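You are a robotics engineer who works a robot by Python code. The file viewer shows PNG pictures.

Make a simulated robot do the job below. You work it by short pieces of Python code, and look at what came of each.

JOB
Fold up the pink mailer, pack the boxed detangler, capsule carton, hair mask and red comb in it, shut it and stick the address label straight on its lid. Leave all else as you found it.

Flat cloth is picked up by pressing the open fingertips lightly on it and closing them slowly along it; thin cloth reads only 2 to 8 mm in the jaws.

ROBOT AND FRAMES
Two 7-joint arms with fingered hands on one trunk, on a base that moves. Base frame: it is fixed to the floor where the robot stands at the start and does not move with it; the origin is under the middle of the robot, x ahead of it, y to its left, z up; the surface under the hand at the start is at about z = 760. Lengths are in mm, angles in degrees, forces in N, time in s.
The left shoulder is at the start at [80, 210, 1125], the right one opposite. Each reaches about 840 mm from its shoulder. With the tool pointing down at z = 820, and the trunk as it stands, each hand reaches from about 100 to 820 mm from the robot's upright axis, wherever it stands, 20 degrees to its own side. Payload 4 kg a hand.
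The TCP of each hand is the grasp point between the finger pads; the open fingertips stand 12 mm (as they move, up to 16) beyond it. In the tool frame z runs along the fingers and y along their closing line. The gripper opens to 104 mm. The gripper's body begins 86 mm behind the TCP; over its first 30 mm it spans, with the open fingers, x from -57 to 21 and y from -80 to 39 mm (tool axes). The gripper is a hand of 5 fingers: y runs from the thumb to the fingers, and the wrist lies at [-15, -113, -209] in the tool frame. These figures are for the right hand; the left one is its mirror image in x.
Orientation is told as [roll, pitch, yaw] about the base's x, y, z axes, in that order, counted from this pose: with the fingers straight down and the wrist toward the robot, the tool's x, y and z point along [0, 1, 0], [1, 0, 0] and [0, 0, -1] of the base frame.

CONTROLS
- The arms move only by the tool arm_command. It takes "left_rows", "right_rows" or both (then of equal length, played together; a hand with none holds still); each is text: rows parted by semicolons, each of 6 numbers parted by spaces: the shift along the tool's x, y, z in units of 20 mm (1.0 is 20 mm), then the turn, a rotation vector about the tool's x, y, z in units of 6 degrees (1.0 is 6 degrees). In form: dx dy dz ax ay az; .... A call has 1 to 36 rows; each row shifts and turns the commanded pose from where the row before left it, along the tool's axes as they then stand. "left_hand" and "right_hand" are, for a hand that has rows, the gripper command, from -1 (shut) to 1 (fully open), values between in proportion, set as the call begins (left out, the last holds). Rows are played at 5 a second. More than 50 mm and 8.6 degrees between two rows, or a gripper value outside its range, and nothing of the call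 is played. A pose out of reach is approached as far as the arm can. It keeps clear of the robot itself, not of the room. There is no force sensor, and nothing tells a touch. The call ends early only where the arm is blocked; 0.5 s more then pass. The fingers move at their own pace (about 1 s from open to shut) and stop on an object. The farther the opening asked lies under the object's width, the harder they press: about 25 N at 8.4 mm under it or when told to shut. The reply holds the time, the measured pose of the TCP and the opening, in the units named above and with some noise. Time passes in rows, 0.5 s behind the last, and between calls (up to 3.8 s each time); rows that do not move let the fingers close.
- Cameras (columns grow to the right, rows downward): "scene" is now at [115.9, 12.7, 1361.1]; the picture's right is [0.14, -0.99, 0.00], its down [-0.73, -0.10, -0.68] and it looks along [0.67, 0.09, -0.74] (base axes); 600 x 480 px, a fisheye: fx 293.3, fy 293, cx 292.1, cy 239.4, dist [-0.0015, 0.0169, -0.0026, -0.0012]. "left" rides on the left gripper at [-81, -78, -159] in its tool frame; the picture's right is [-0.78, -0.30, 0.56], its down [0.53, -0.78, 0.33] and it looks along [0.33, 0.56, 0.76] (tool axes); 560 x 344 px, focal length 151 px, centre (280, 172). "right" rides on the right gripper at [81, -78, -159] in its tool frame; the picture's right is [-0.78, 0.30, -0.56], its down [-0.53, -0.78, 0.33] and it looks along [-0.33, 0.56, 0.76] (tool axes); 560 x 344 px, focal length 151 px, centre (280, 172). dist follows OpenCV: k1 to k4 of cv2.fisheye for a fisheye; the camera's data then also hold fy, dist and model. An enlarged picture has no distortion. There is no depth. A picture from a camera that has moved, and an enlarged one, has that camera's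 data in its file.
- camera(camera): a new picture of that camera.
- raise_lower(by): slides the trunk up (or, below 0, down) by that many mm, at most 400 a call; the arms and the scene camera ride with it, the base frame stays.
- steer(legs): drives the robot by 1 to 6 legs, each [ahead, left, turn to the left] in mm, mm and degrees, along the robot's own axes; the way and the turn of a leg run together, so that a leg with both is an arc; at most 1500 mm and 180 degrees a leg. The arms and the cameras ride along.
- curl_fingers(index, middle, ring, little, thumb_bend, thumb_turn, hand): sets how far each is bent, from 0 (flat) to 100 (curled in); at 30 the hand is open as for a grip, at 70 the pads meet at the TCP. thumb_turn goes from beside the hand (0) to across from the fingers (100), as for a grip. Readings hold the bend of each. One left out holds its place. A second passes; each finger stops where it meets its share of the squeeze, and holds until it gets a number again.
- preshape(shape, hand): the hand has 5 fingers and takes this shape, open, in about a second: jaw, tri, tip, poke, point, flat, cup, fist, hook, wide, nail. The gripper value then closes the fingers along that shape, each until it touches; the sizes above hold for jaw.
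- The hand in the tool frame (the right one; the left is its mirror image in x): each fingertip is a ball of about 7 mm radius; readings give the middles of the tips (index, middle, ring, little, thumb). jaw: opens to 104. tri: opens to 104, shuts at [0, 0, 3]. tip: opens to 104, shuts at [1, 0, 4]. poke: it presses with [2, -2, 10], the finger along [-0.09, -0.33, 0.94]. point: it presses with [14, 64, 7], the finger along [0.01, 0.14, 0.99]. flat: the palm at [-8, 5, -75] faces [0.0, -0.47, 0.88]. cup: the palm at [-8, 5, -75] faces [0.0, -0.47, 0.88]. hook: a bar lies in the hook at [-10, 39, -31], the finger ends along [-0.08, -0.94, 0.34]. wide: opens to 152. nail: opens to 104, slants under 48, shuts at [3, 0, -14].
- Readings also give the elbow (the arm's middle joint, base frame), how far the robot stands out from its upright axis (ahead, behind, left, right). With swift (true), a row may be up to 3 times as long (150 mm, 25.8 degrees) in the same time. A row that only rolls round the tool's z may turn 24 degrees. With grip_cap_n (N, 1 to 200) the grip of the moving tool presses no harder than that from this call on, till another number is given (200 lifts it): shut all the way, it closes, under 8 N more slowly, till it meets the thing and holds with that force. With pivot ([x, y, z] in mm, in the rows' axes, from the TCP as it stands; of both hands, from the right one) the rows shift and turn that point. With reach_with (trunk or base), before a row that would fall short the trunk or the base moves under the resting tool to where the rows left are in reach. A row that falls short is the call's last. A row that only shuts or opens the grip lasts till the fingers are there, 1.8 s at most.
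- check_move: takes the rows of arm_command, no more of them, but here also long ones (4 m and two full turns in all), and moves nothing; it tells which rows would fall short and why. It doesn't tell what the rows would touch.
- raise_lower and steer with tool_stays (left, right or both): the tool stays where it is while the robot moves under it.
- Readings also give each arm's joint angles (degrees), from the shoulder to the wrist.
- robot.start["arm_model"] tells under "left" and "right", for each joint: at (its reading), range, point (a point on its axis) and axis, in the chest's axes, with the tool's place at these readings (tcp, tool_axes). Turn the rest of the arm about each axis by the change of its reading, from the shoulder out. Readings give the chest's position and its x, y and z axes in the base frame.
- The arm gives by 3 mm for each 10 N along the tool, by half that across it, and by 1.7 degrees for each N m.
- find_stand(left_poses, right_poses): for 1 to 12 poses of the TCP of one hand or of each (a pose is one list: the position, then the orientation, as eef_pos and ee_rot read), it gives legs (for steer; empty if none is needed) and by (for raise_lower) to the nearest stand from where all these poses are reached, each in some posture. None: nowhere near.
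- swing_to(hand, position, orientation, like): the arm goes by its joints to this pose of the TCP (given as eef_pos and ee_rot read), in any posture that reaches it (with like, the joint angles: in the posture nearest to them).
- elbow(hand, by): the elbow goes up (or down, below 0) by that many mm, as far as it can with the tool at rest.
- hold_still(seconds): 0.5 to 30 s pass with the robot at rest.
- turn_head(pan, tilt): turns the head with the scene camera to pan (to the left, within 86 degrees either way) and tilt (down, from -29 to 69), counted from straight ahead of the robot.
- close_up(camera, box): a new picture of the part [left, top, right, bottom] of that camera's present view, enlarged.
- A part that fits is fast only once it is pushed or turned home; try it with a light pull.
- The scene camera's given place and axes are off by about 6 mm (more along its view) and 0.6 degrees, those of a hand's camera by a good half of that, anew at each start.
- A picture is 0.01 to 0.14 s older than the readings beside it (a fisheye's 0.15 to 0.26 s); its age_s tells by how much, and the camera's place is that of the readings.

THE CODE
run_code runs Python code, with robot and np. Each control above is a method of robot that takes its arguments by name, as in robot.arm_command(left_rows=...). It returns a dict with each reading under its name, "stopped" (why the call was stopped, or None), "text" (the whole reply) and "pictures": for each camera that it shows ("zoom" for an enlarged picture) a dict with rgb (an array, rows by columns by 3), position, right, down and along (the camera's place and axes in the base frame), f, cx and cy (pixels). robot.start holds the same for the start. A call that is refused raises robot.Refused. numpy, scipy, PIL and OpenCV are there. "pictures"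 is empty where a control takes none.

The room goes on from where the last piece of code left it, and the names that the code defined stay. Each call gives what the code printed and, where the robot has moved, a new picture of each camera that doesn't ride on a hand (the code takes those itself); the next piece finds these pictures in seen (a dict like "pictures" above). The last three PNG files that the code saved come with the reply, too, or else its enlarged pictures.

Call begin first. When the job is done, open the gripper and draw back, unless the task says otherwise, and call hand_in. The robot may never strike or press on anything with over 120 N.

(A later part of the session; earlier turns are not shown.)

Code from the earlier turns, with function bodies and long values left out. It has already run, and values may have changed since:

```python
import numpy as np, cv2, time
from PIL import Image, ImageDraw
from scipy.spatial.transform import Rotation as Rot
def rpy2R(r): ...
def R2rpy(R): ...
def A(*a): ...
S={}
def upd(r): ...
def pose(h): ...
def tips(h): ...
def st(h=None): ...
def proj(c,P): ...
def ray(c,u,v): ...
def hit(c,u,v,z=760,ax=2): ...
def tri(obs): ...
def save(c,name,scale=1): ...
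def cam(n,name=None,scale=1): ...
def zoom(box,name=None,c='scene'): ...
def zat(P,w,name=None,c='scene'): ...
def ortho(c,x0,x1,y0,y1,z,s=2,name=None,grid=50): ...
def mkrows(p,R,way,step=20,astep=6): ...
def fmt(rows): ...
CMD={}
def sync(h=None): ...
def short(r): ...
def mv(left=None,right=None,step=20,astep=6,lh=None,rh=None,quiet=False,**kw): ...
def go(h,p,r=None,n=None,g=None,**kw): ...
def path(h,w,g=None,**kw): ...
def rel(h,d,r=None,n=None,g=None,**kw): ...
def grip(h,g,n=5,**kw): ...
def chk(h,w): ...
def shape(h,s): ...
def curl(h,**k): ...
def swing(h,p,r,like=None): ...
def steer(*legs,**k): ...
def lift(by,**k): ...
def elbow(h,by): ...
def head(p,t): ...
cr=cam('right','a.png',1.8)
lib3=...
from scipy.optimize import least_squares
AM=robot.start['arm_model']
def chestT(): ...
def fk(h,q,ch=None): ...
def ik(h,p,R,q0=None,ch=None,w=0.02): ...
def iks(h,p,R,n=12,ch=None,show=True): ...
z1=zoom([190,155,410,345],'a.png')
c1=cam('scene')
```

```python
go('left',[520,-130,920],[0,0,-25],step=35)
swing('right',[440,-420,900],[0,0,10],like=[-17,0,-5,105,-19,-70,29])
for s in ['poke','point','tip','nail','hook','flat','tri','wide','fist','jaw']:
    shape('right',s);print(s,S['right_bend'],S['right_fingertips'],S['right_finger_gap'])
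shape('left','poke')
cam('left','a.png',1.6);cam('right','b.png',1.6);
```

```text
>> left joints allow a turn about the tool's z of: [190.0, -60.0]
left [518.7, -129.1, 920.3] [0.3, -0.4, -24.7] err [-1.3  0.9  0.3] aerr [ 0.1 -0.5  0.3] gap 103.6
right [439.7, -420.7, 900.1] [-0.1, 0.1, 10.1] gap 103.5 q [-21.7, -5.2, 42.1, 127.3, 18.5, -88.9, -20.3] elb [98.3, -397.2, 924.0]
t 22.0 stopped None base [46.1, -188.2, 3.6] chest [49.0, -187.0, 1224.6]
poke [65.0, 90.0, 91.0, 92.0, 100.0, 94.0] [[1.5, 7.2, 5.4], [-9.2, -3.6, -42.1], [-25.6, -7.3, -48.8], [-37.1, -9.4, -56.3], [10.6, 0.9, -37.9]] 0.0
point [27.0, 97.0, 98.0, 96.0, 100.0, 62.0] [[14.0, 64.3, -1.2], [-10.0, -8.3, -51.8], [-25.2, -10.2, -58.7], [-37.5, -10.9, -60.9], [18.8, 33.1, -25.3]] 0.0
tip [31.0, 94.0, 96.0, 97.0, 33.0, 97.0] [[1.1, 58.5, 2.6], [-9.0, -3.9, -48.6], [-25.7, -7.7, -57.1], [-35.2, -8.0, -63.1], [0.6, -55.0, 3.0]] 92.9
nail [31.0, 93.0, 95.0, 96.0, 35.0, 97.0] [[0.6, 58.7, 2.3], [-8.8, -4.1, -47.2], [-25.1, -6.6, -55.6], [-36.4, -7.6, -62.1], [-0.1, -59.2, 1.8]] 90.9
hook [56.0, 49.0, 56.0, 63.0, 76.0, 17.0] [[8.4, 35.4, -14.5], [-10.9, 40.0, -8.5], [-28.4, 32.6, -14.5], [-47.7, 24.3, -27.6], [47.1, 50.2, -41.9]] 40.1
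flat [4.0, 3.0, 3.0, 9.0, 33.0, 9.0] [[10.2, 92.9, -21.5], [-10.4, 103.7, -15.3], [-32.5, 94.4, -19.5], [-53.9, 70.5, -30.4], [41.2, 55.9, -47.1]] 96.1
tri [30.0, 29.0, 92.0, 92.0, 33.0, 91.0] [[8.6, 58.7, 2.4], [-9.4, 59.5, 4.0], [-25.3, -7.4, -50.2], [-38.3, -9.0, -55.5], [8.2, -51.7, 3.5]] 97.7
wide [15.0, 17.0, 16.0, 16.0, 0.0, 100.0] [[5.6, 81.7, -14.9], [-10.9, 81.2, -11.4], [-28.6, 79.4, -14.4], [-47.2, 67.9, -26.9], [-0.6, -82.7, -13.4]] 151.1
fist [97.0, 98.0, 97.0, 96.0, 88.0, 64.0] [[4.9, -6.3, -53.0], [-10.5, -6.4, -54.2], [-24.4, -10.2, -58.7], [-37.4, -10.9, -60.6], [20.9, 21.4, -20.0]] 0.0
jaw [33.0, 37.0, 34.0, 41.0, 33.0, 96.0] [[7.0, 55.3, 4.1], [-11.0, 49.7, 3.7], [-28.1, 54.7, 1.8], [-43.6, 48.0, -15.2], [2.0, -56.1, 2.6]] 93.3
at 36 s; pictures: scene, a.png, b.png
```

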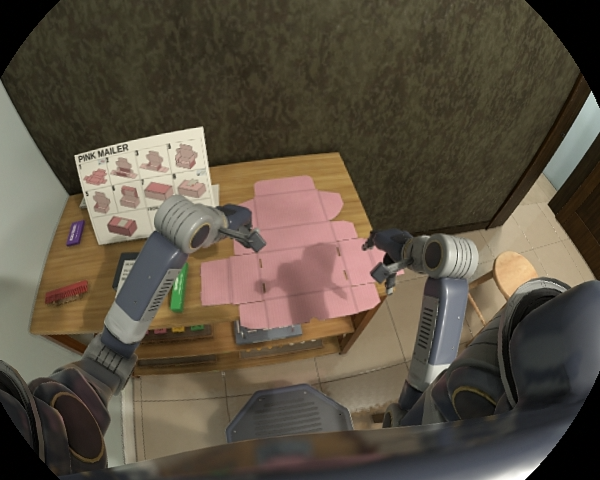

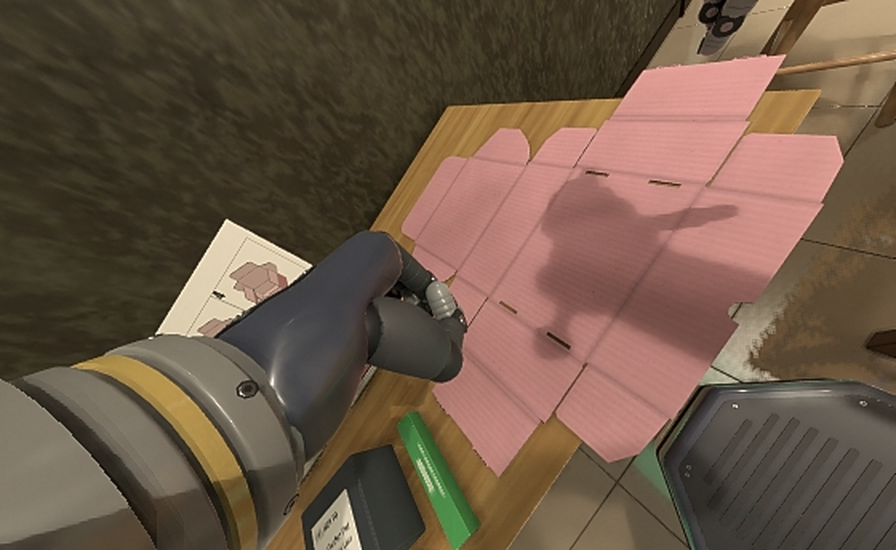

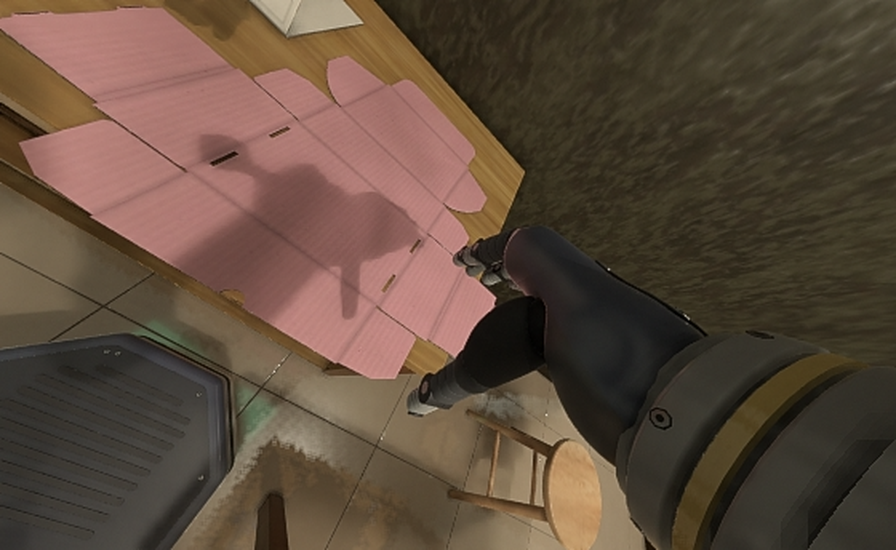

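```python
go('left',[480,60,960],[0,0,-15],step=35)
def RR(z,y=None,x=None):
    z=A(z);z/=np.linalg.norm(z)
    if y is not None:
        y=A(y);y=y-z*(y@z);y/=np.linalg.norm(y);x=np.cross(y,z)
    else:
        x=A(x);x=x-z*(x@z);x/=np.linalg.norm(x);y=np.cross(z,x)
    return np.c_[x,y,z]
print(c1['position'])
P=A(520,-230,1050);xx=c1['position']-P;xx/=np.linalg.norm(xx)
zz=A(0.3,1,0);zz=zz-xx*(zz@xx)
R=RR(zz,x=xx);print(R2rpy(R));o=iks('right',P,R,8)
```

```text
>> left joints allow a turn about the tool's z of: [200.0, -60.0]
left [477.0, 61.6, 964.0] [-0.2, -0.5, -15.0] err [-3.   1.6  4. ] aerr [-0.3 -0.4 -0. ] gap 0.0
[ 155.3 -192.5 1450.2]
[ 97.29080232 -41.98047197 -16.69924423]
  mg 47 [ -7.  -2.  14.  92. -54.  57. 125.] elb [ 107. -393.  926.] wr [ 407. -411.  943.]
  mg 45 [ 41.  -3. -32.  92. -57.  58. 127.] elb [ 108. -382.  926.] wr [ 407. -411.  943.]
  mg 39 [  3.  -2.   4.  92. 125. -57. -54.] elb [ 107. -391.  926.] wr [ 407. -411.  943.]
  mg 39 [  3.  -2.   4.  92. 125. -57. -54.] elb [ 107. -391.  926.] wr [ 407. -411.  943.]
  mg 37 [-23.  -3.  29.  92. 127. -56. -55.] elb [ 107. -398.  926.] wr [ 407. -411.  943.]
at 38 s; pictures: scene
```

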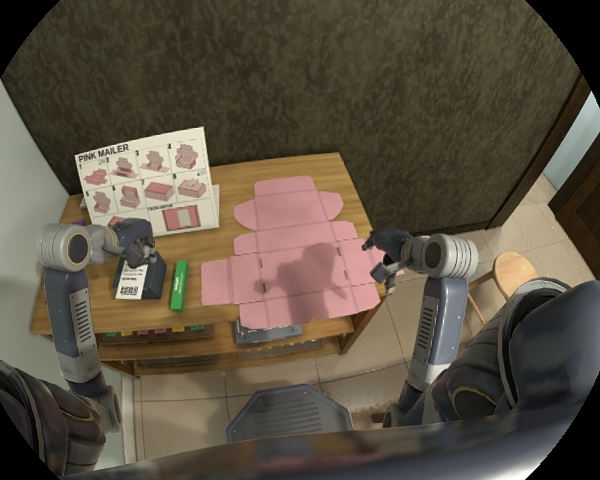

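```python
swing('right',P,R,like=o[0][1])
def handview(h,c,w=None,s=2.5,lab=''):
    p,R=pose(h)
    ys=np.arange(-130,130,1/s);zs=np.arange(-170,40,1/s)
    Y,Z=np.meshgrid(ys,zs);Pw=p+np.c_[np.zeros(Y.size),Y.ravel(),Z.ravel()]@R.T
    uv=proj(c,Pw).astype(np.float32)
    im=cv2.remap(c['rgb'],uv[:,0].reshape(Y.shape),uv[:,1].reshape(Y.shape),cv2.INTER_CUBIC)
    I=Image.fromarray(im);d=ImageDraw.Draw(I,'RGBA')
    for y in range(-120,130,20): d.line([(y+130)*s,0,(y+130)*s,I.height],fill=(0,255,255,60));d.text(((y+130)*s,0),str(y),fill=(255,255,0))
    for z in range(-160,40,20): d.line([0,(z+170)*s,I.width,(z+170)*s],fill=(0,255,255,60));d.text((0,(z+170)*s),str(z),fill=(255,255,0))
    for t in S[h+'_fingertips']:
        u,v=(t[1]+130)*s,(t[2]+170)*s;d.ellipse([u-3,v-3,u+3,v+3],fill=(255,0,0))
    d.text((30,I.height-15),lab,fill=(255,255,255))
    return np.array(I)
ims=[]
for s,g in [('jaw',1),('jaw',-1),('poke',None),('point',None),('nail',-0.4),('nail',-1),('flat',None),('tip',-1)]:
    if S['right_shape']!=s: shape('right',s)
    if g is not None: grip('right',g,quiet=True)
    upd(robot.hold_still(seconds=0.5))
    p,R=pose('right');z=zat(p+R@A(0,0,-60),170)
    ims.append(handview('right',z,lab=s));print(s,g,S['right_bend'],S['right_fingertips'],S['right_finger_gap'])
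save(np.vstack([np.hstack(ims[0:2]),np.hstack(ims[2:4])]),'a.png');save(np.vstack([np.hstack(ims[4:6]),np.hstack(ims[6:8])]),'b.png')
st()
```

```text
Traceback (most recent call last):
  File "code12", line 1, in <module>
    swing('right',P,R,like=o[0][1])
    ~~~~~^^^^^^^^^^^^^^^^^^^^^^^^^^
Refused: it found no way there; nothing moved
at 38 s; pictures: scene
```

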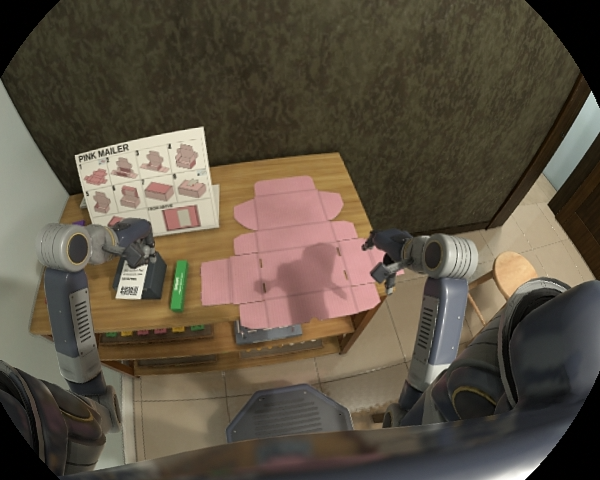

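```python
w=[([480,-330,1000],[45,-20,0]),(P,R)]
chk('right',w);
```

```text
every row is in reach
right fingertips at the last pose, as now bent (base frame): [[559.0, -239.0, 1095.0], [571.0, -239.0, 1082.0], [581.0, -244.0, 1069.0], [583.0, -262.0, 1054.0], [479.0, -215.0, 1011.0]]
at 38 s; pictures: scene
```

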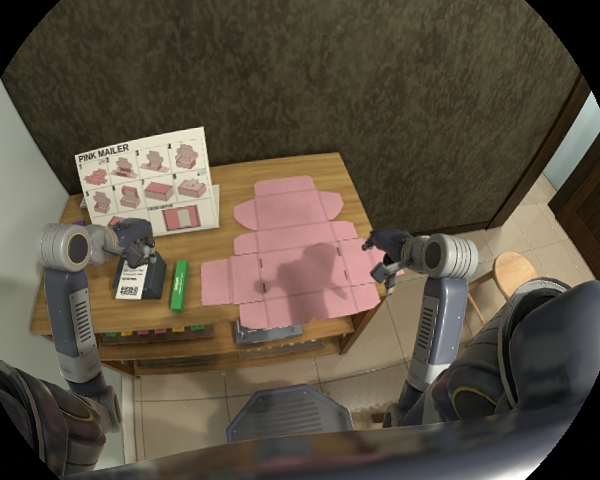

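```python
path('right',w,step=30,astep=7)
def handview(h,c,w=None,s=2.5,lab=''):
    p,R=pose(h)
    ys=np.arange(-130,130,1/s);zs=np.arange(-170,40,1/s)
    Y,Z=np.meshgrid(ys,zs);Pw=p+np.c_[np.zeros(Y.size),Y.ravel(),Z.ravel()]@R.T
    uv=proj(c,Pw).astype(np.float32)
    im=cv2.remap(c['rgb'],uv[:,0].reshape(Y.shape),uv[:,1].reshape(Y.shape),cv2.INTER_CUBIC)
    I=Image.fromarray(im);d=ImageDraw.Draw(I,'RGBA')
    for y in range(-120,130,20): d.line([(y+130)*s,0,(y+130)*s,I.height],fill=(0,255,255,60));d.text(((y+130)*s,0),str(y),fill=(255,255,0))
    for z in range(-160,40,20): d.line([0,(z+170)*s,I.width,(z+170)*s],fill=(0,255,255,60));d.text((0,(z+170)*s),str(z),fill=(255,255,0))
    for t in S[h+'_fingertips']:
        u,v=(t[1]+130)*s,(t[2]+170)*s;d.ellipse([u-3,v-3,u+3,v+3],fill=(255,0,0))
    d.text((30,I.height-15),lab,fill=(255,255,255))
    return np.array(I)
ims=[]
for s,g in [('jaw',1),('jaw',-1),('poke',None),('point',None),('nail',-0.4),('nail',-1),('flat',None),('tip',-1)]:
    if S['right_shape']!=s: shape('right',s)
    if g is not None: grip('right',g,quiet=True)
    upd(robot.hold_still(seconds=0.5))
    p,R=pose('right');z=zat(p+R@A(0,0,-60),170)
    ims.append(handview('right',z,lab=s));print(s,g,S['right_bend'],S['right_fingertips'],S['right_finger_gap'])
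save(np.vstack([np.hstack(ims[0:2]),np.hstack(ims[2:4])]),'a.png');save(np.vstack([np.hstack(ims[4:6]),np.hstack(ims[6:8])]),'b.png')
st()
```

```text
>> right joints allow a turn about the tool's z of: [190.0, -140.0]
right [520.0, -227.7, 1050.9] [97.2, -41.9, -16.9] err [0.  2.3 0.9] aerr [-0.   0.1 -0.3] gap 104.1
  >> right joints allow a turn about the tool's z of: [190.0, -140.0]
jaw 1 [30.0, 30.0, 30.0, 33.0, 30.0, 97.0] [[6.4, 59.8, 2.6], [-10.8, 58.5, 3.8], [-28.0, 59.3, 0.0], [-41.3, 53.5, -18.0], [-0.5, -59.3, 1.8]] 104.1
  >> right joints allow a turn about the tool's z of: [190.0, -140.0]
jaw -1 [70.0, 71.0, 71.0, 71.0, 74.0, 100.0] [[7.2, 3.7, 4.4], [-10.3, 2.2, 3.2], [-28.2, 4.4, 1.2], [-42.0, 5.6, -11.8], [-1.3, -0.4, 0.9]] 0.0
poke None [74.0, 93.0, 95.0, 96.0, 100.0, 87.0] [[4.7, -7.9, -0.6], [-9.0, -4.1, -47.5], [-25.1, -6.3, -55.2], [-36.5, -9.0, -61.4], [15.9, 10.9, -37.5]] 0.0
point None [29.0, 100.0, 100.0, 100.0, 98.0, 87.0] [[13.7, 58.8, 3.2], [-9.1, -7.2, -56.8], [-24.3, -9.6, -62.8], [-36.7, -9.8, -66.4], [18.6, 31.2, -27.4]] 0.0
  >> right joints allow a turn about the tool's z of: [190.0, -140.0]
nail -0.4 [70.0, 93.0, 95.0, 96.0, 50.0, 100.0] [[1.9, 22.9, -13.4], [-8.9, -3.9, -46.8], [-25.1, -7.4, -54.4], [-37.7, -7.8, -60.9], [2.5, -24.3, -15.0]] 31.7
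  >> right joints allow a turn about the tool's z of: [190.0, -140.0]
nail -1 [77.0, 100.0, 100.0, 100.0, 51.0, 100.0] [[4.0, 3.7, -14.1], [-9.0, -2.6, -58.4], [-25.4, -5.6, -65.9], [-36.2, -6.1, -69.6], [3.0, -8.0, -15.1]] 0.1
flat None [0.0, 0.0, 0.0, 1.0, 70.0, 0.0] [[12.0, 97.7, -24.7], [-11.7, 106.3, -19.2], [-33.2, 97.9, -23.0], [-55.8, 74.8, -36.1], [41.0, 55.7, -47.5]] 0.1
  >> right joints allow a turn about the tool's z of: [190.0, -140.0]
tip -1 [75.0, 99.0, 100.0, 100.0, 73.0, 100.0] [[4.3, -11.7, -1.8], [-8.0, -1.9, -56.9], [-25.3, -5.2, -63.0], [-37.7, -5.8, -68.8], [-6.2, 7.2, -3.4]] 0.0
left [476.0, 62.3, 963.6] [-0.2, -0.2, -15.1] gap 0.0 q [58.5, 29.5, -53.9, 118.8, 35.0, -95.0, -2.7] elb [161.1, 158.9, 957.6]
right [519.7, -229.0, 1048.7] [97.0, -41.8, -16.8] gap 0.0 q [-17.7, -3.4, 23.8, 92.5, 126.9, -55.8, -55.3] elb [102.1, -395.7, 927.3]
t 67.2 stopped None base [46.1, -188.2, 3.6] chest [50.0, -186.5, 1225.4]
at 68 s; pictures: scene, a.png, b.png
```

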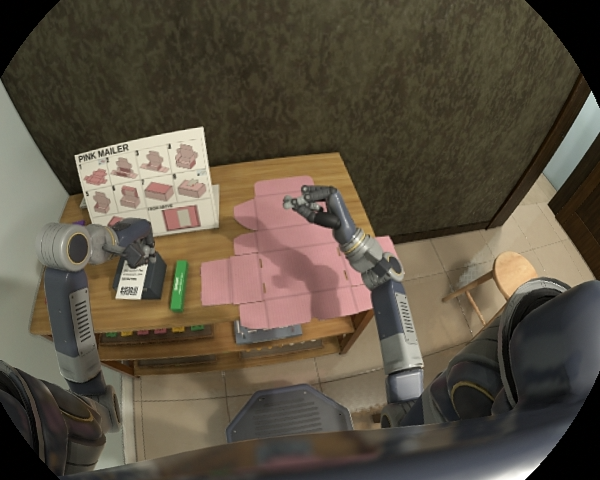

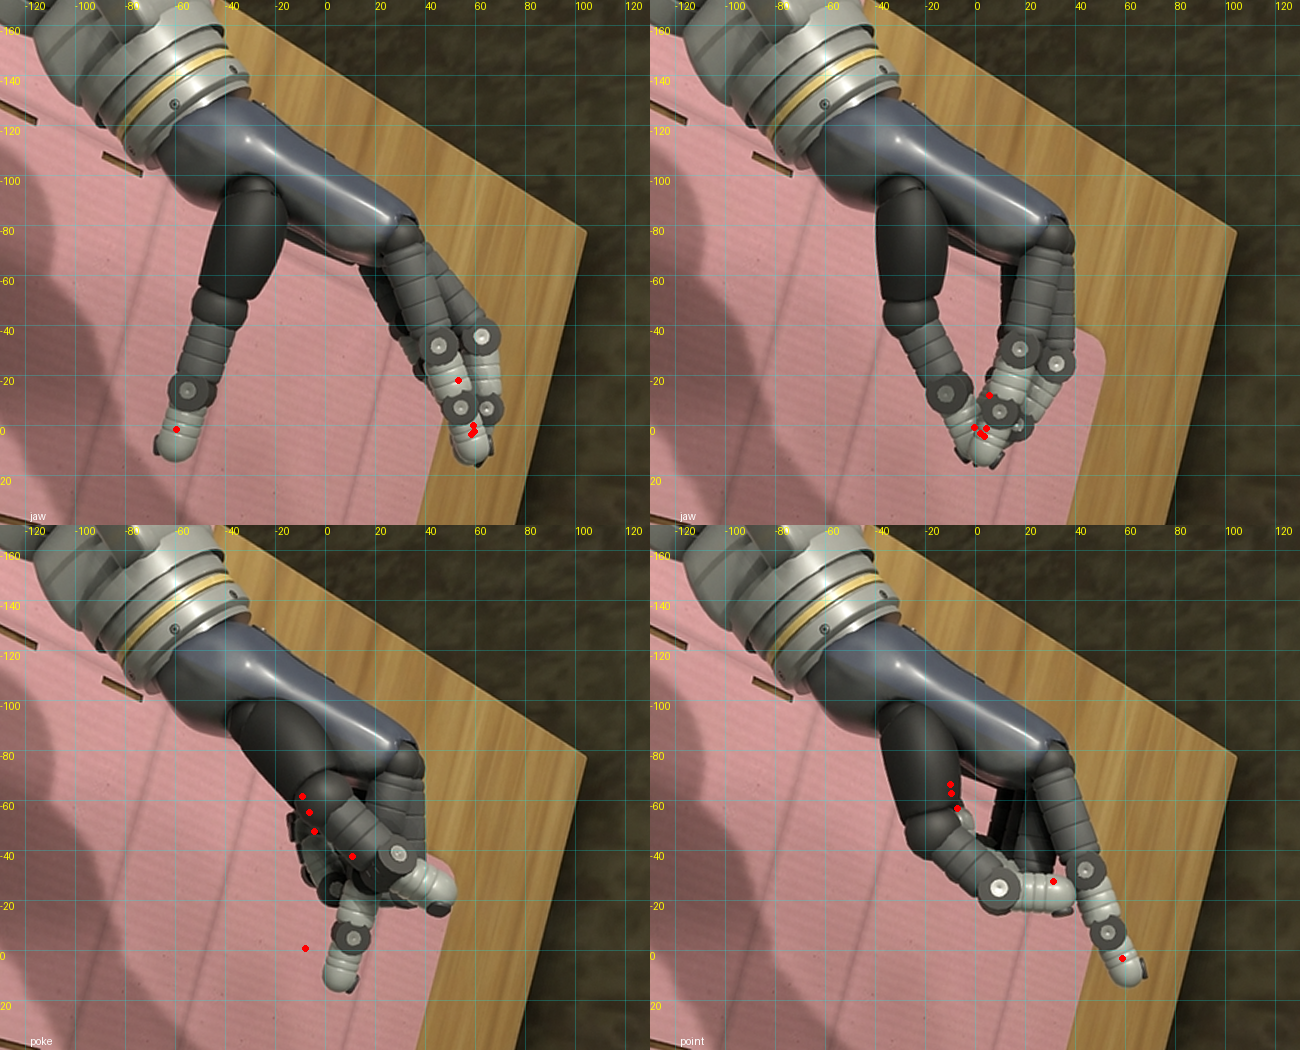

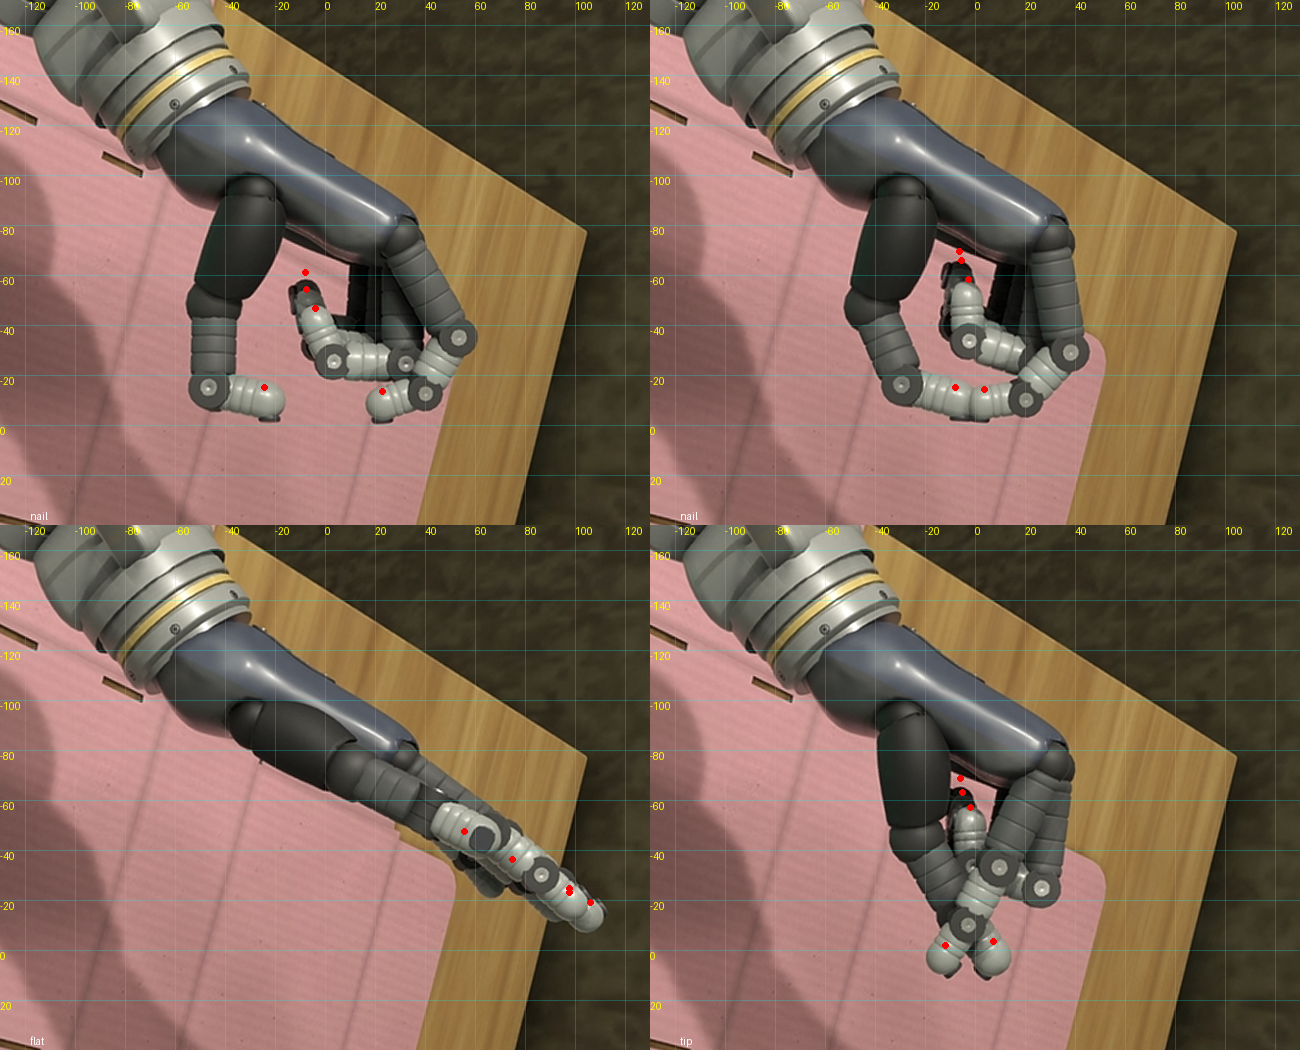

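```python
BX=dict(o=A(534.5,-265,760),yaw=3.2)
def Rz(a): return Rot.from_euler('z',a,degrees=True).as_matrix()
def B(*v): return BX['o']+Rz(BX['yaw'])@A(*v)
def Binv(P): return (A(P)-BX['o'])@Rz(BX['yaw'])
def BR(*r): return Rz(BX['yaw'])@rpy2R(A(*r))
def tcp(h,P,R,off):
    if np.isscalar(off): off=A(S[h+'_fingertips'][off])
    return A(P)-R@A(off)
shape('right','flat')
Rr=BR(0,0,20);off=A(-11.5,106,-19)
p=tcp('right',B(-180,-50,90),Rr,off);print(p)
iks('right',tcp('right',B(-170,-50,-25),Rr,off),Rr,6)
chk('right',[([420,-330,1000],[45,-20,0]),(p,Rr),(tcp('right',B(-170,-50,-25),Rr,off),Rr),(tcp('right',B(-130,-50,-25),Rr,off),Rr),(tcp('right',B(-40,-50,50),Rr,off),Rr)])
Rl=BR(0,0,-70)
print(S['left_fingertips'])
iks('left',B(25,30,10),Rl,6)
chk('left',[(B(25,30,150),Rl),(B(25,30,10),Rl)]);
```

```text
[ 255.61305978 -356.15769512  831.        ]
  mg 16 [  46.  -50.   -0.  112. -138.   54.   92.] elb [ -38. -230. 1046.] wr [ 167. -414.  925.]
  mg 16 [ 20. -50.   3. 112.  42. -40. -68.] elb [ -92. -323. 1048.] wr [ 167. -414.  925.]
  mg 16 [ 12. -50.   4. 112.  40. -36. -61.] elb [-100. -356. 1049.] wr [ 167. -414.  925.]
every row is in reach
right fingertips at the last pose, as now bent (base frame): [[474.0, -301.0, 809.0], [495.0, -317.0, 807.0], [491.0, -343.0, 806.0], [479.0, -373.0, 818.0], [427.0, -286.0, 835.0]]
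[[-2.0, -1.4, 3.9], [9.2, -4.2, -47.2], [24.4, -6.6, -54.8], [37.0, -8.2, -61.2], [-5.9, -2.8, -41.1]]
  mg 57 [  4.  40. -56.  59.  54. -54. -37.] elb [295.  68. 989.] wr [ 527. -123.  979.]
  mg 57 [ -1.  36. -42.  59.  47. -58. -41.] elb [279.  47. 975.] wr [ 527. -123.  979.]
  mg 52 [-13.  32. -19.  59.  37. -63. -48.] elb [258.  10. 962.] wr [ 527. -123.  979.]
  mg 21 [-51.  76. 126.  59. 129.  55.  71.] elb [ 303. -199. 1165.] wr [ 527. -124.  979.]
  mg 18 [  10.   63. -102.   59.  -92.   32.  154.] elb [ 370.  108. 1091.] wr [ 527. -123.  979.]
every row is in reach
left fingertips at the last pose, as now bent (base frame): [[555.0, -234.0, 769.0], [564.0, -227.0, 819.0], [577.0, -217.0, 827.0], [588.0, -212.0, 833.0], [550.0, -233.0, 813.0]]
at 69 s; pictures: scene
```

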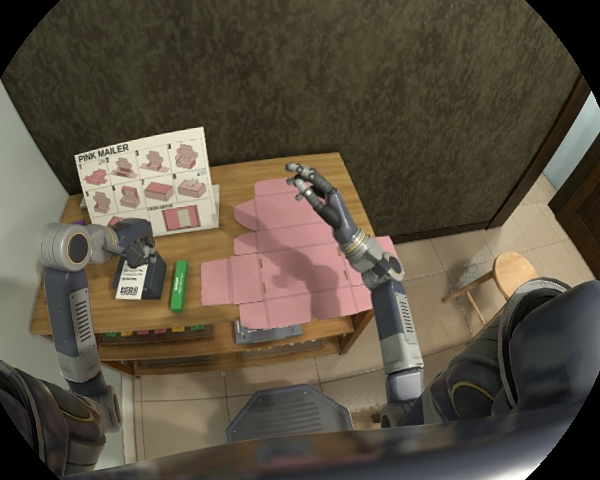

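```python
steer([-50,0,0])
def short(r):
    t=r.get('text','')
    keys=('time_s','left_','right_','trunk travel','robot x','stands out','chest','head pan','left joints allow','right joints allow')
    ex=[l for l in t.split('\n') if l.strip() and not l.startswith(keys)]
    if ex: print('  >>',' | '.join(ex)[:700])
path('right',[([380,-330,1000],[45,-20,0]),(p,Rr)],step=30,astep=7)
path('left',[(B(25,30,150),Rl),(B(25,30,30),Rl)],step=25)
def probe(h,d,n,fi=0,stop=1.5):
    base=None
    for i in range(n):
        rel(h,d,n=2,quiet=True);p,R=pose(h);e=p-CMD[h][0]
        print('cmd',CMD[h][0].round(1),'err',e.round(1),'tip',S[h+'_fingertips'][fi],'w',tips(h)[fi].round(1),S[h+'_bend'][fi])
probe('left',[0,0,-3],6)
st()
```

```text
left [426.8, 56.9, 964.5] [-0.3, -0.4, -15.1] gap 0.0 q [58.4, 29.5, -53.9, 118.6, 34.9, -94.9, -2.7] elb [113.0, 153.2, 958.1]
right [469.8, -232.9, 1049.0] [97.6, -41.9, -17.3] gap 95.9 q [-17.7, -3.2, 23.7, 92.0, 127.6, -56.0, -55.9] elb [52.8, -400.1, 927.2]
t 70.7 stopped None base [-3.9, -186.5, 3.4] chest [-1.7, -188.4, 1224.6]
right [253.3, -354.8, 831.0] [-0.3, 0.0, 23.1] err [-2.3  1.4  0. ] aerr [-0.3 -0.1 -0.1] gap 95.9
left [557.5, -232.4, 788.2] [0.0, 0.5, -66.6] err [-0.3  1.3 -1.8] aerr [0.5 0.2 0.2] gap 0.0
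cmd [ 557.8 -233.7  787. ] err [ 0.2  1.5 -0.5] tip [-2.0, -1.4, 3.9] w [ 555.6 -231.7  782.6] 71.0
cmd [ 557.8 -233.7  784. ] err [ 0.3  0.8 -1.8] tip [-2.0, -1.4, 3.9] w [ 555.7 -232.4  778.3] 71.0
cmd [ 557.8 -233.7  781. ] err [ 1.   1.6 -2. ] tip [-2.0, -1.4, 3.9] w [ 556.4 -231.6  775.1] 71.0
cmd [ 557.8 -233.7  778. ] err [-0.1 -0.6 -2.3] tip [-2.0, -1.4, 3.9] w [ 555.3 -233.8  771.8] 71.0
cmd [ 557.8 -233.7  775. ] err [ 0.4  0.2 -1. ] tip [-2.0, -1.4, 3.9] w [ 555.8 -233.   770.1] 71.0
cmd [ 557.8 -233.7  772. ] err [ 0.6 -0.   1.9] tip [-2.0, -1.4, 3.9] w [ 556.  -233.2  770. ] 71.0
left [558.4, -233.7, 773.9] [0.2, 0.2, -66.7] gap 0.0 q [-1.9, 49.0, -53.7, 43.4, 63.7, -51.2, -45.1] elb [284.7, 47.5, 1017.2]
right [253.4, -356.6, 831.1] [-0.2, 0.0, 23.1] gap 95.9 q [-13.3, -49.7, 11.7, 134.3, 20.3, -49.6, -19.3] elb [-140.1, -460.5, 1048.3]
t 83.2 stopped None base [-3.8, -186.5, 3.4] chest [-3.4, -189.1, 1224.8]
at 83 s; pictures: scene
```

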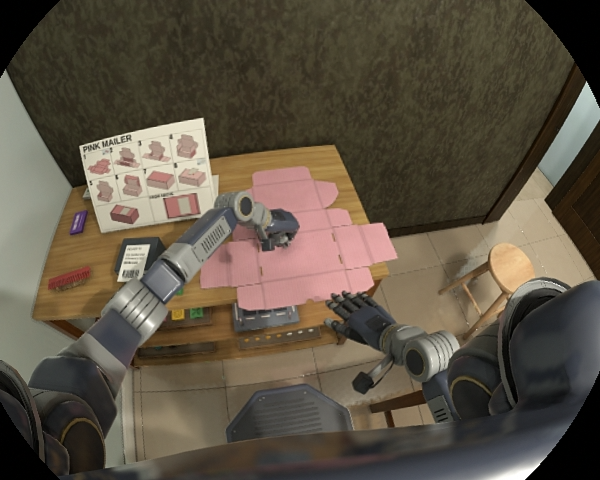

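```python
off=A(S['right_fingertips'][1]);print(off)
def fw(th,r=58,Y=-40,rad=8.5):
    a=np.radians(th)-np.arcsin(rad/r)
    return tcp('right',B(-72-r*np.cos(a),Y,2+r*np.sin(a)),Rr,off)
path('right',[(tcp('right',B(-180,-40,-28),Rr,off),Rr),(tcp('right',B(-130,-40,-28),Rr,off),Rr)],step=15)
path('right',[(fw(t),Rr,1) for t in range(-10,46,5)])
zat(B(0,0,30),230,'a.png');cam('right','b.png',1.6);
```

```text
[-10.  105.8 -19.6]
right [306.1, -344.2, 714.1] [0.0, 0.1, 22.9] err [0.3 0.5 1.7] aerr [-0.   0.1 -0.3] gap 95.9
right [315.9, -343.2, 776.7] [-0.1, 0.4, 23.2] err [-1.3  0.8 -0.3] aerr [-0.2  0.3  0. ] gap 95.9
at 89 s; pictures: scene, a.png, b.png
```

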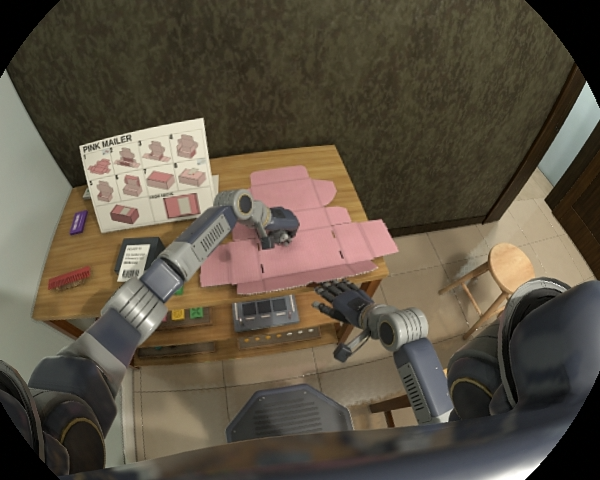

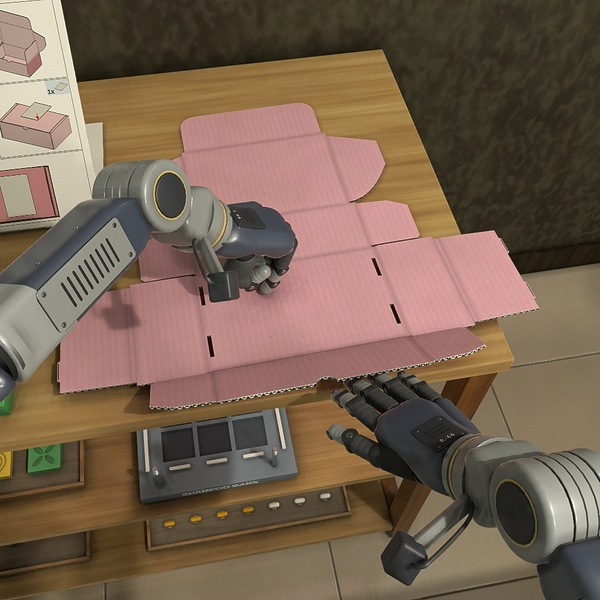

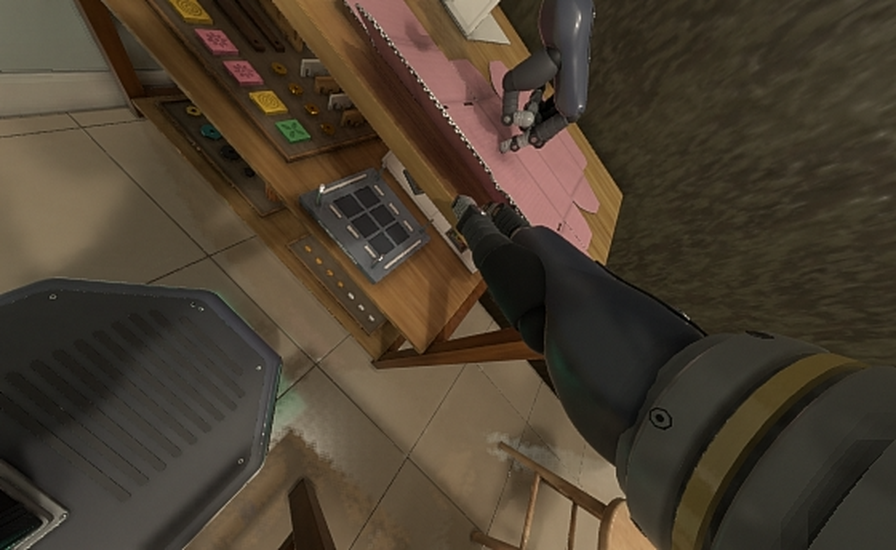

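```python
path('right',[(fw(t),Rr,1) for t in range(40,-11,-10)])
rel('left',[0,0,60])
shape('left','jaw')
zz=zat(B(0,0,30),230,'a.png');cr=cam('right','b.png',1.6)
ortho(zz,340,930,-600,60,762,1.5,'c.png');
print(S['left_fingertips'])
```

```text
right [310.9, -343.2, 725.5] [-0.1, 0.0, 23.1] err [2.2 1.3 1.4] aerr [-0.1 -0.  -0.1] gap 95.9
left [557.2, -232.1, 829.4] [0.1, 0.5, -66.7] err [-0.6  1.6 -2.6] aerr [0.5 0.1 0.1] gap 0.0
[[-5.0, 54.5, 4.7], [11.7, 56.9, 4.5], [27.5, 50.9, 1.5], [44.2, 47.6, -13.5], [-0.9, -56.4, 1.5]]
at 94 s; pictures: scene, a.png, b.png, c.png
```

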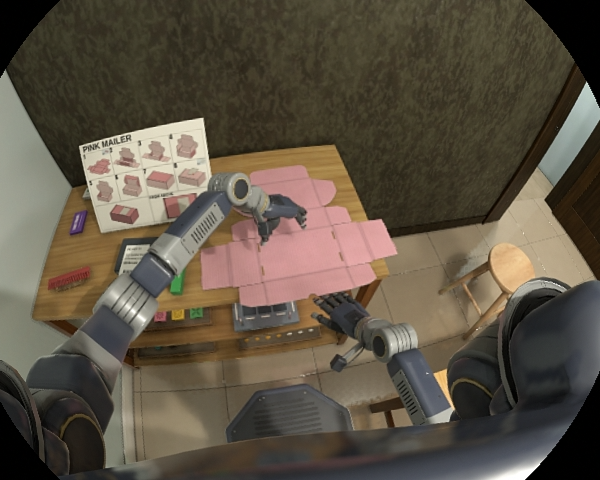

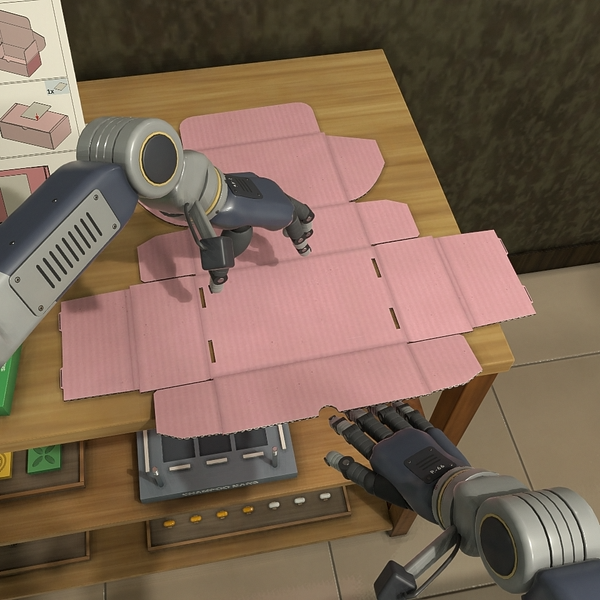

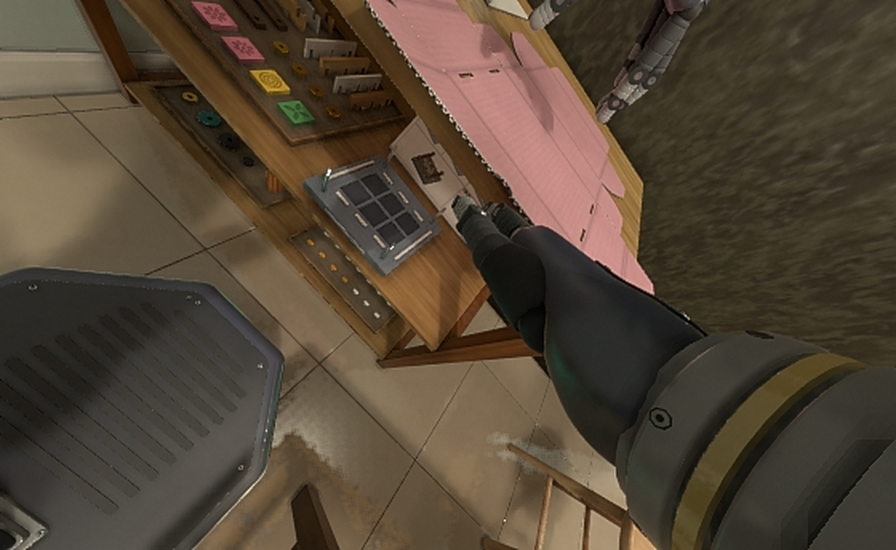

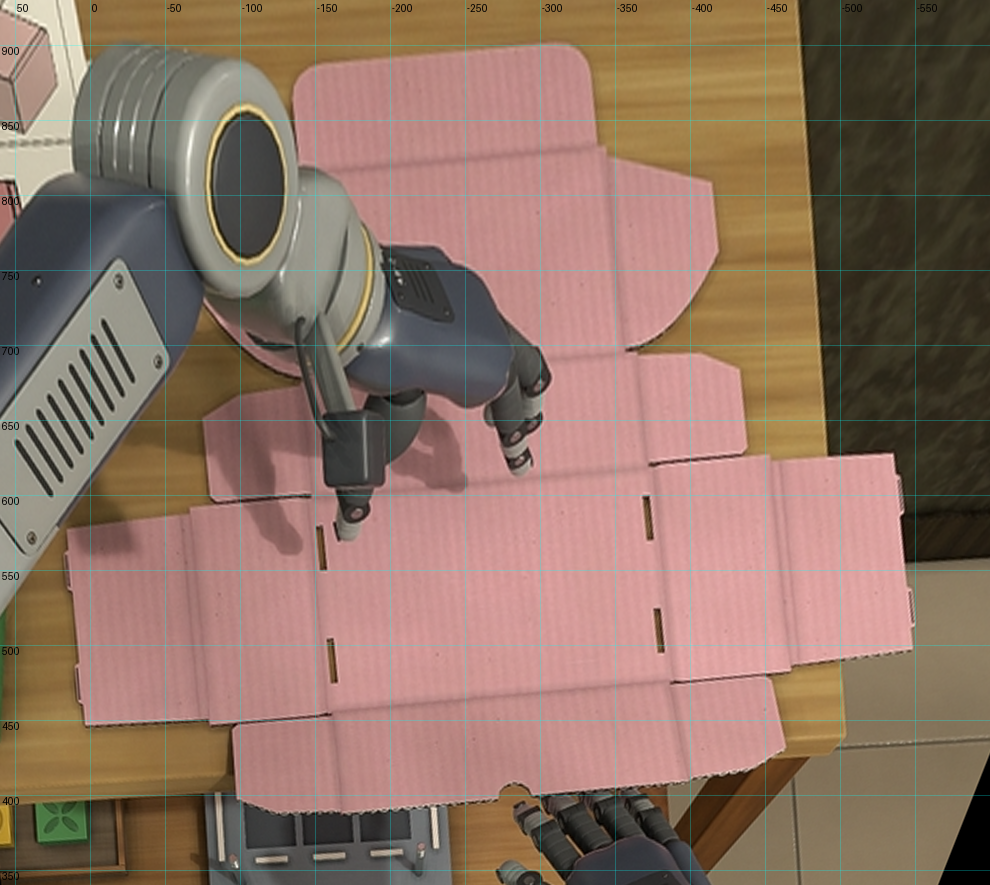

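```python
BX=dict(o=A(533.8,-264.9,760),yaw=3.35)
pts=[(325,864),(665,843),(309,645),(650,625),(190,653),(202,871),(66,671),(78,868),(771,620),(785,837),(895,622),(908,820),(332,978),(671,959),(225,875),(230,958),(268,976),(763,843),(769,925),(733,949),(304,532),(643,513),(315,527),(304,322),(631,510),(618,304),(204,374),(207,443),(722,344),(727,414),(340,212),(570,199),(306,245),(606,228),(318,676),(321,719),(325,789),(328,833),(646,656),(649,700),(653,769),(656,813),(63,696),(66,731),(69,808),(72,845),(206,563),(210,643),(240,542)]
for u,v in pts: print((u,v),Binv([1030-v/1.5,60-u/1.5,762]).round(1)[:2],end='; ')
Rl=BR(0,0,-80)
path('left',[(B(28,10,60),Rl),(B(28,10,20),Rl)],g=1)
upd(robot.hold_still(seconds=0.5))
T=tips('left');print(T.round(1),S['left_fingertips'])
def mark(c,P,name,scale=1,col=(255,0,0)):
    I=Image.fromarray(c['rgb']).resize((int(c['rgb'].shape[1]*scale),int(c['rgb'].shape[0]*scale)),Image.LANCZOS);d=ImageDraw.Draw(I)
    for u,v in (proj(c,P)+.5)*scale: d.ellipse([u-2,v-2,u+2,v+2],fill=col)
    I.save(name)
za=zat(T[[0,4]].mean(0),90);mark(za,T,'a.png',1.5);print(proj(za,T)*1.5);Ta=T
upd(robot.hold_still(seconds=0.5));Tb=tips('right')
zb=zat(Tb[[0,4]].mean(0),90);mark(zb,Tb,'b.png',1.5);print(proj(zb,Tb)*1.5)
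cl=cam('left');mark(cl,T,'c.png',2)
```

```text
(325, 864) [-73.3 112.7]; (665, 843) [ -72.6 -114.4]; (309, 645) [ 73.  114.8]; (650, 625) [  73.1 -112.9]; (190, 653) [ 72.3 194.3]; (202, 871) [-73.2 194.8]; (66, 671) [ 65.2 277.6]; (78, 868) [-66.4 277.3]; (771, 620) [  71.7 -193.6]; (785, 837) [ -73.3 -194.5]; (895, 622) [  65.5 -276.1]; (908, 820) [ -66.8 -277. ]; (332, 978) [-149.5  112.5]; (671, 959) [-150.  -113.9]; (225, 875) [-76.8 179.7]; (230, 958) [-132.2  179.6]; (268, 976) [-145.7  155. ]; (763, 843) [ -76.4 -179.6]; (769, 925) [-131.2 -180.4]; (733, 949) [-145.8 -155.5]; (304, 532) [148.4 113.8]; (643, 513) [ 147.9 -112.6]; (315, 527) [151.3 106.2]; (304, 322) [288.2 105.6]; (631, 510) [ 150.3 -104.7]; (618, 304) [ 287.9 -104.1]; (204, 374) [257.5 174.2]; (207, 443) [211.4 174.8]; (722, 344) [ 257.3 -171.8]; (727, 414) [ 210.5 -172.4]; (340, 212) [360.   77.3]; (570, 199) [359.7 -76.2]; (306, 245) [339.4 101.2]; (606, 228) [339.  -99.1]; (318, 676) [ 52.1 110. ]; (321, 719) [ 23.3 109.7]; (325, 789) [-23.4 109.8]; (328, 833) [-52.8 109.5]; (646, 656) [  52.6 -109. ]; (649, 700) [  23.2 -109.3]; (653, 769) [ -22.9 -109.3]; (656, 813) [ -52.3 -109.6]; (63, 696) [ 48.7 280.5]; (66, 731) [ 25.3 279.9]; (69, 808) [-26.1 280.9]; (72, 845) [-50.8 280.3]; (206, 563) [131.6 180.2]; (210, 643) [ 78.2 180.6]; (240, 542) [144.3 156.7]; left [563.0, -253.2, 777.6] [-0.2, 0.1, -76.5] err [ 1.8  0.1 -2.4] aerr [0.1 0.2 0.2] gap 97.4
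[[ 570.5 -311.   775. ]
 [ 588.  -308.1  773.3]
 [ 602.2 -305.3  777.9]
 [ 617.9 -299.2  797.4]
 [ 548.7 -195.   777.1]] [[-6.1, 58.3, 2.6], [11.6, 59.6, 4.3], [26.1, 60.2, -0.4], [42.7, 57.8, -19.9], [-0.2, -59.6, 0.7]]
[[654.85405936 403.33280553]
 [635.40088277 358.69119736]
 [619.44787143 310.90028855]
 [593.721959   229.38901846]
 [256.17562184 500.63135589]]
[[448.19566171 363.70945135]
 [493.660633   308.79151258]
 [579.2239807  290.57944469]
 [695.14899666 295.4807749 ]
 [442.52119395 504.53116161]]
at 100 s; pictures: scene, a.png, b.png, c.png
```

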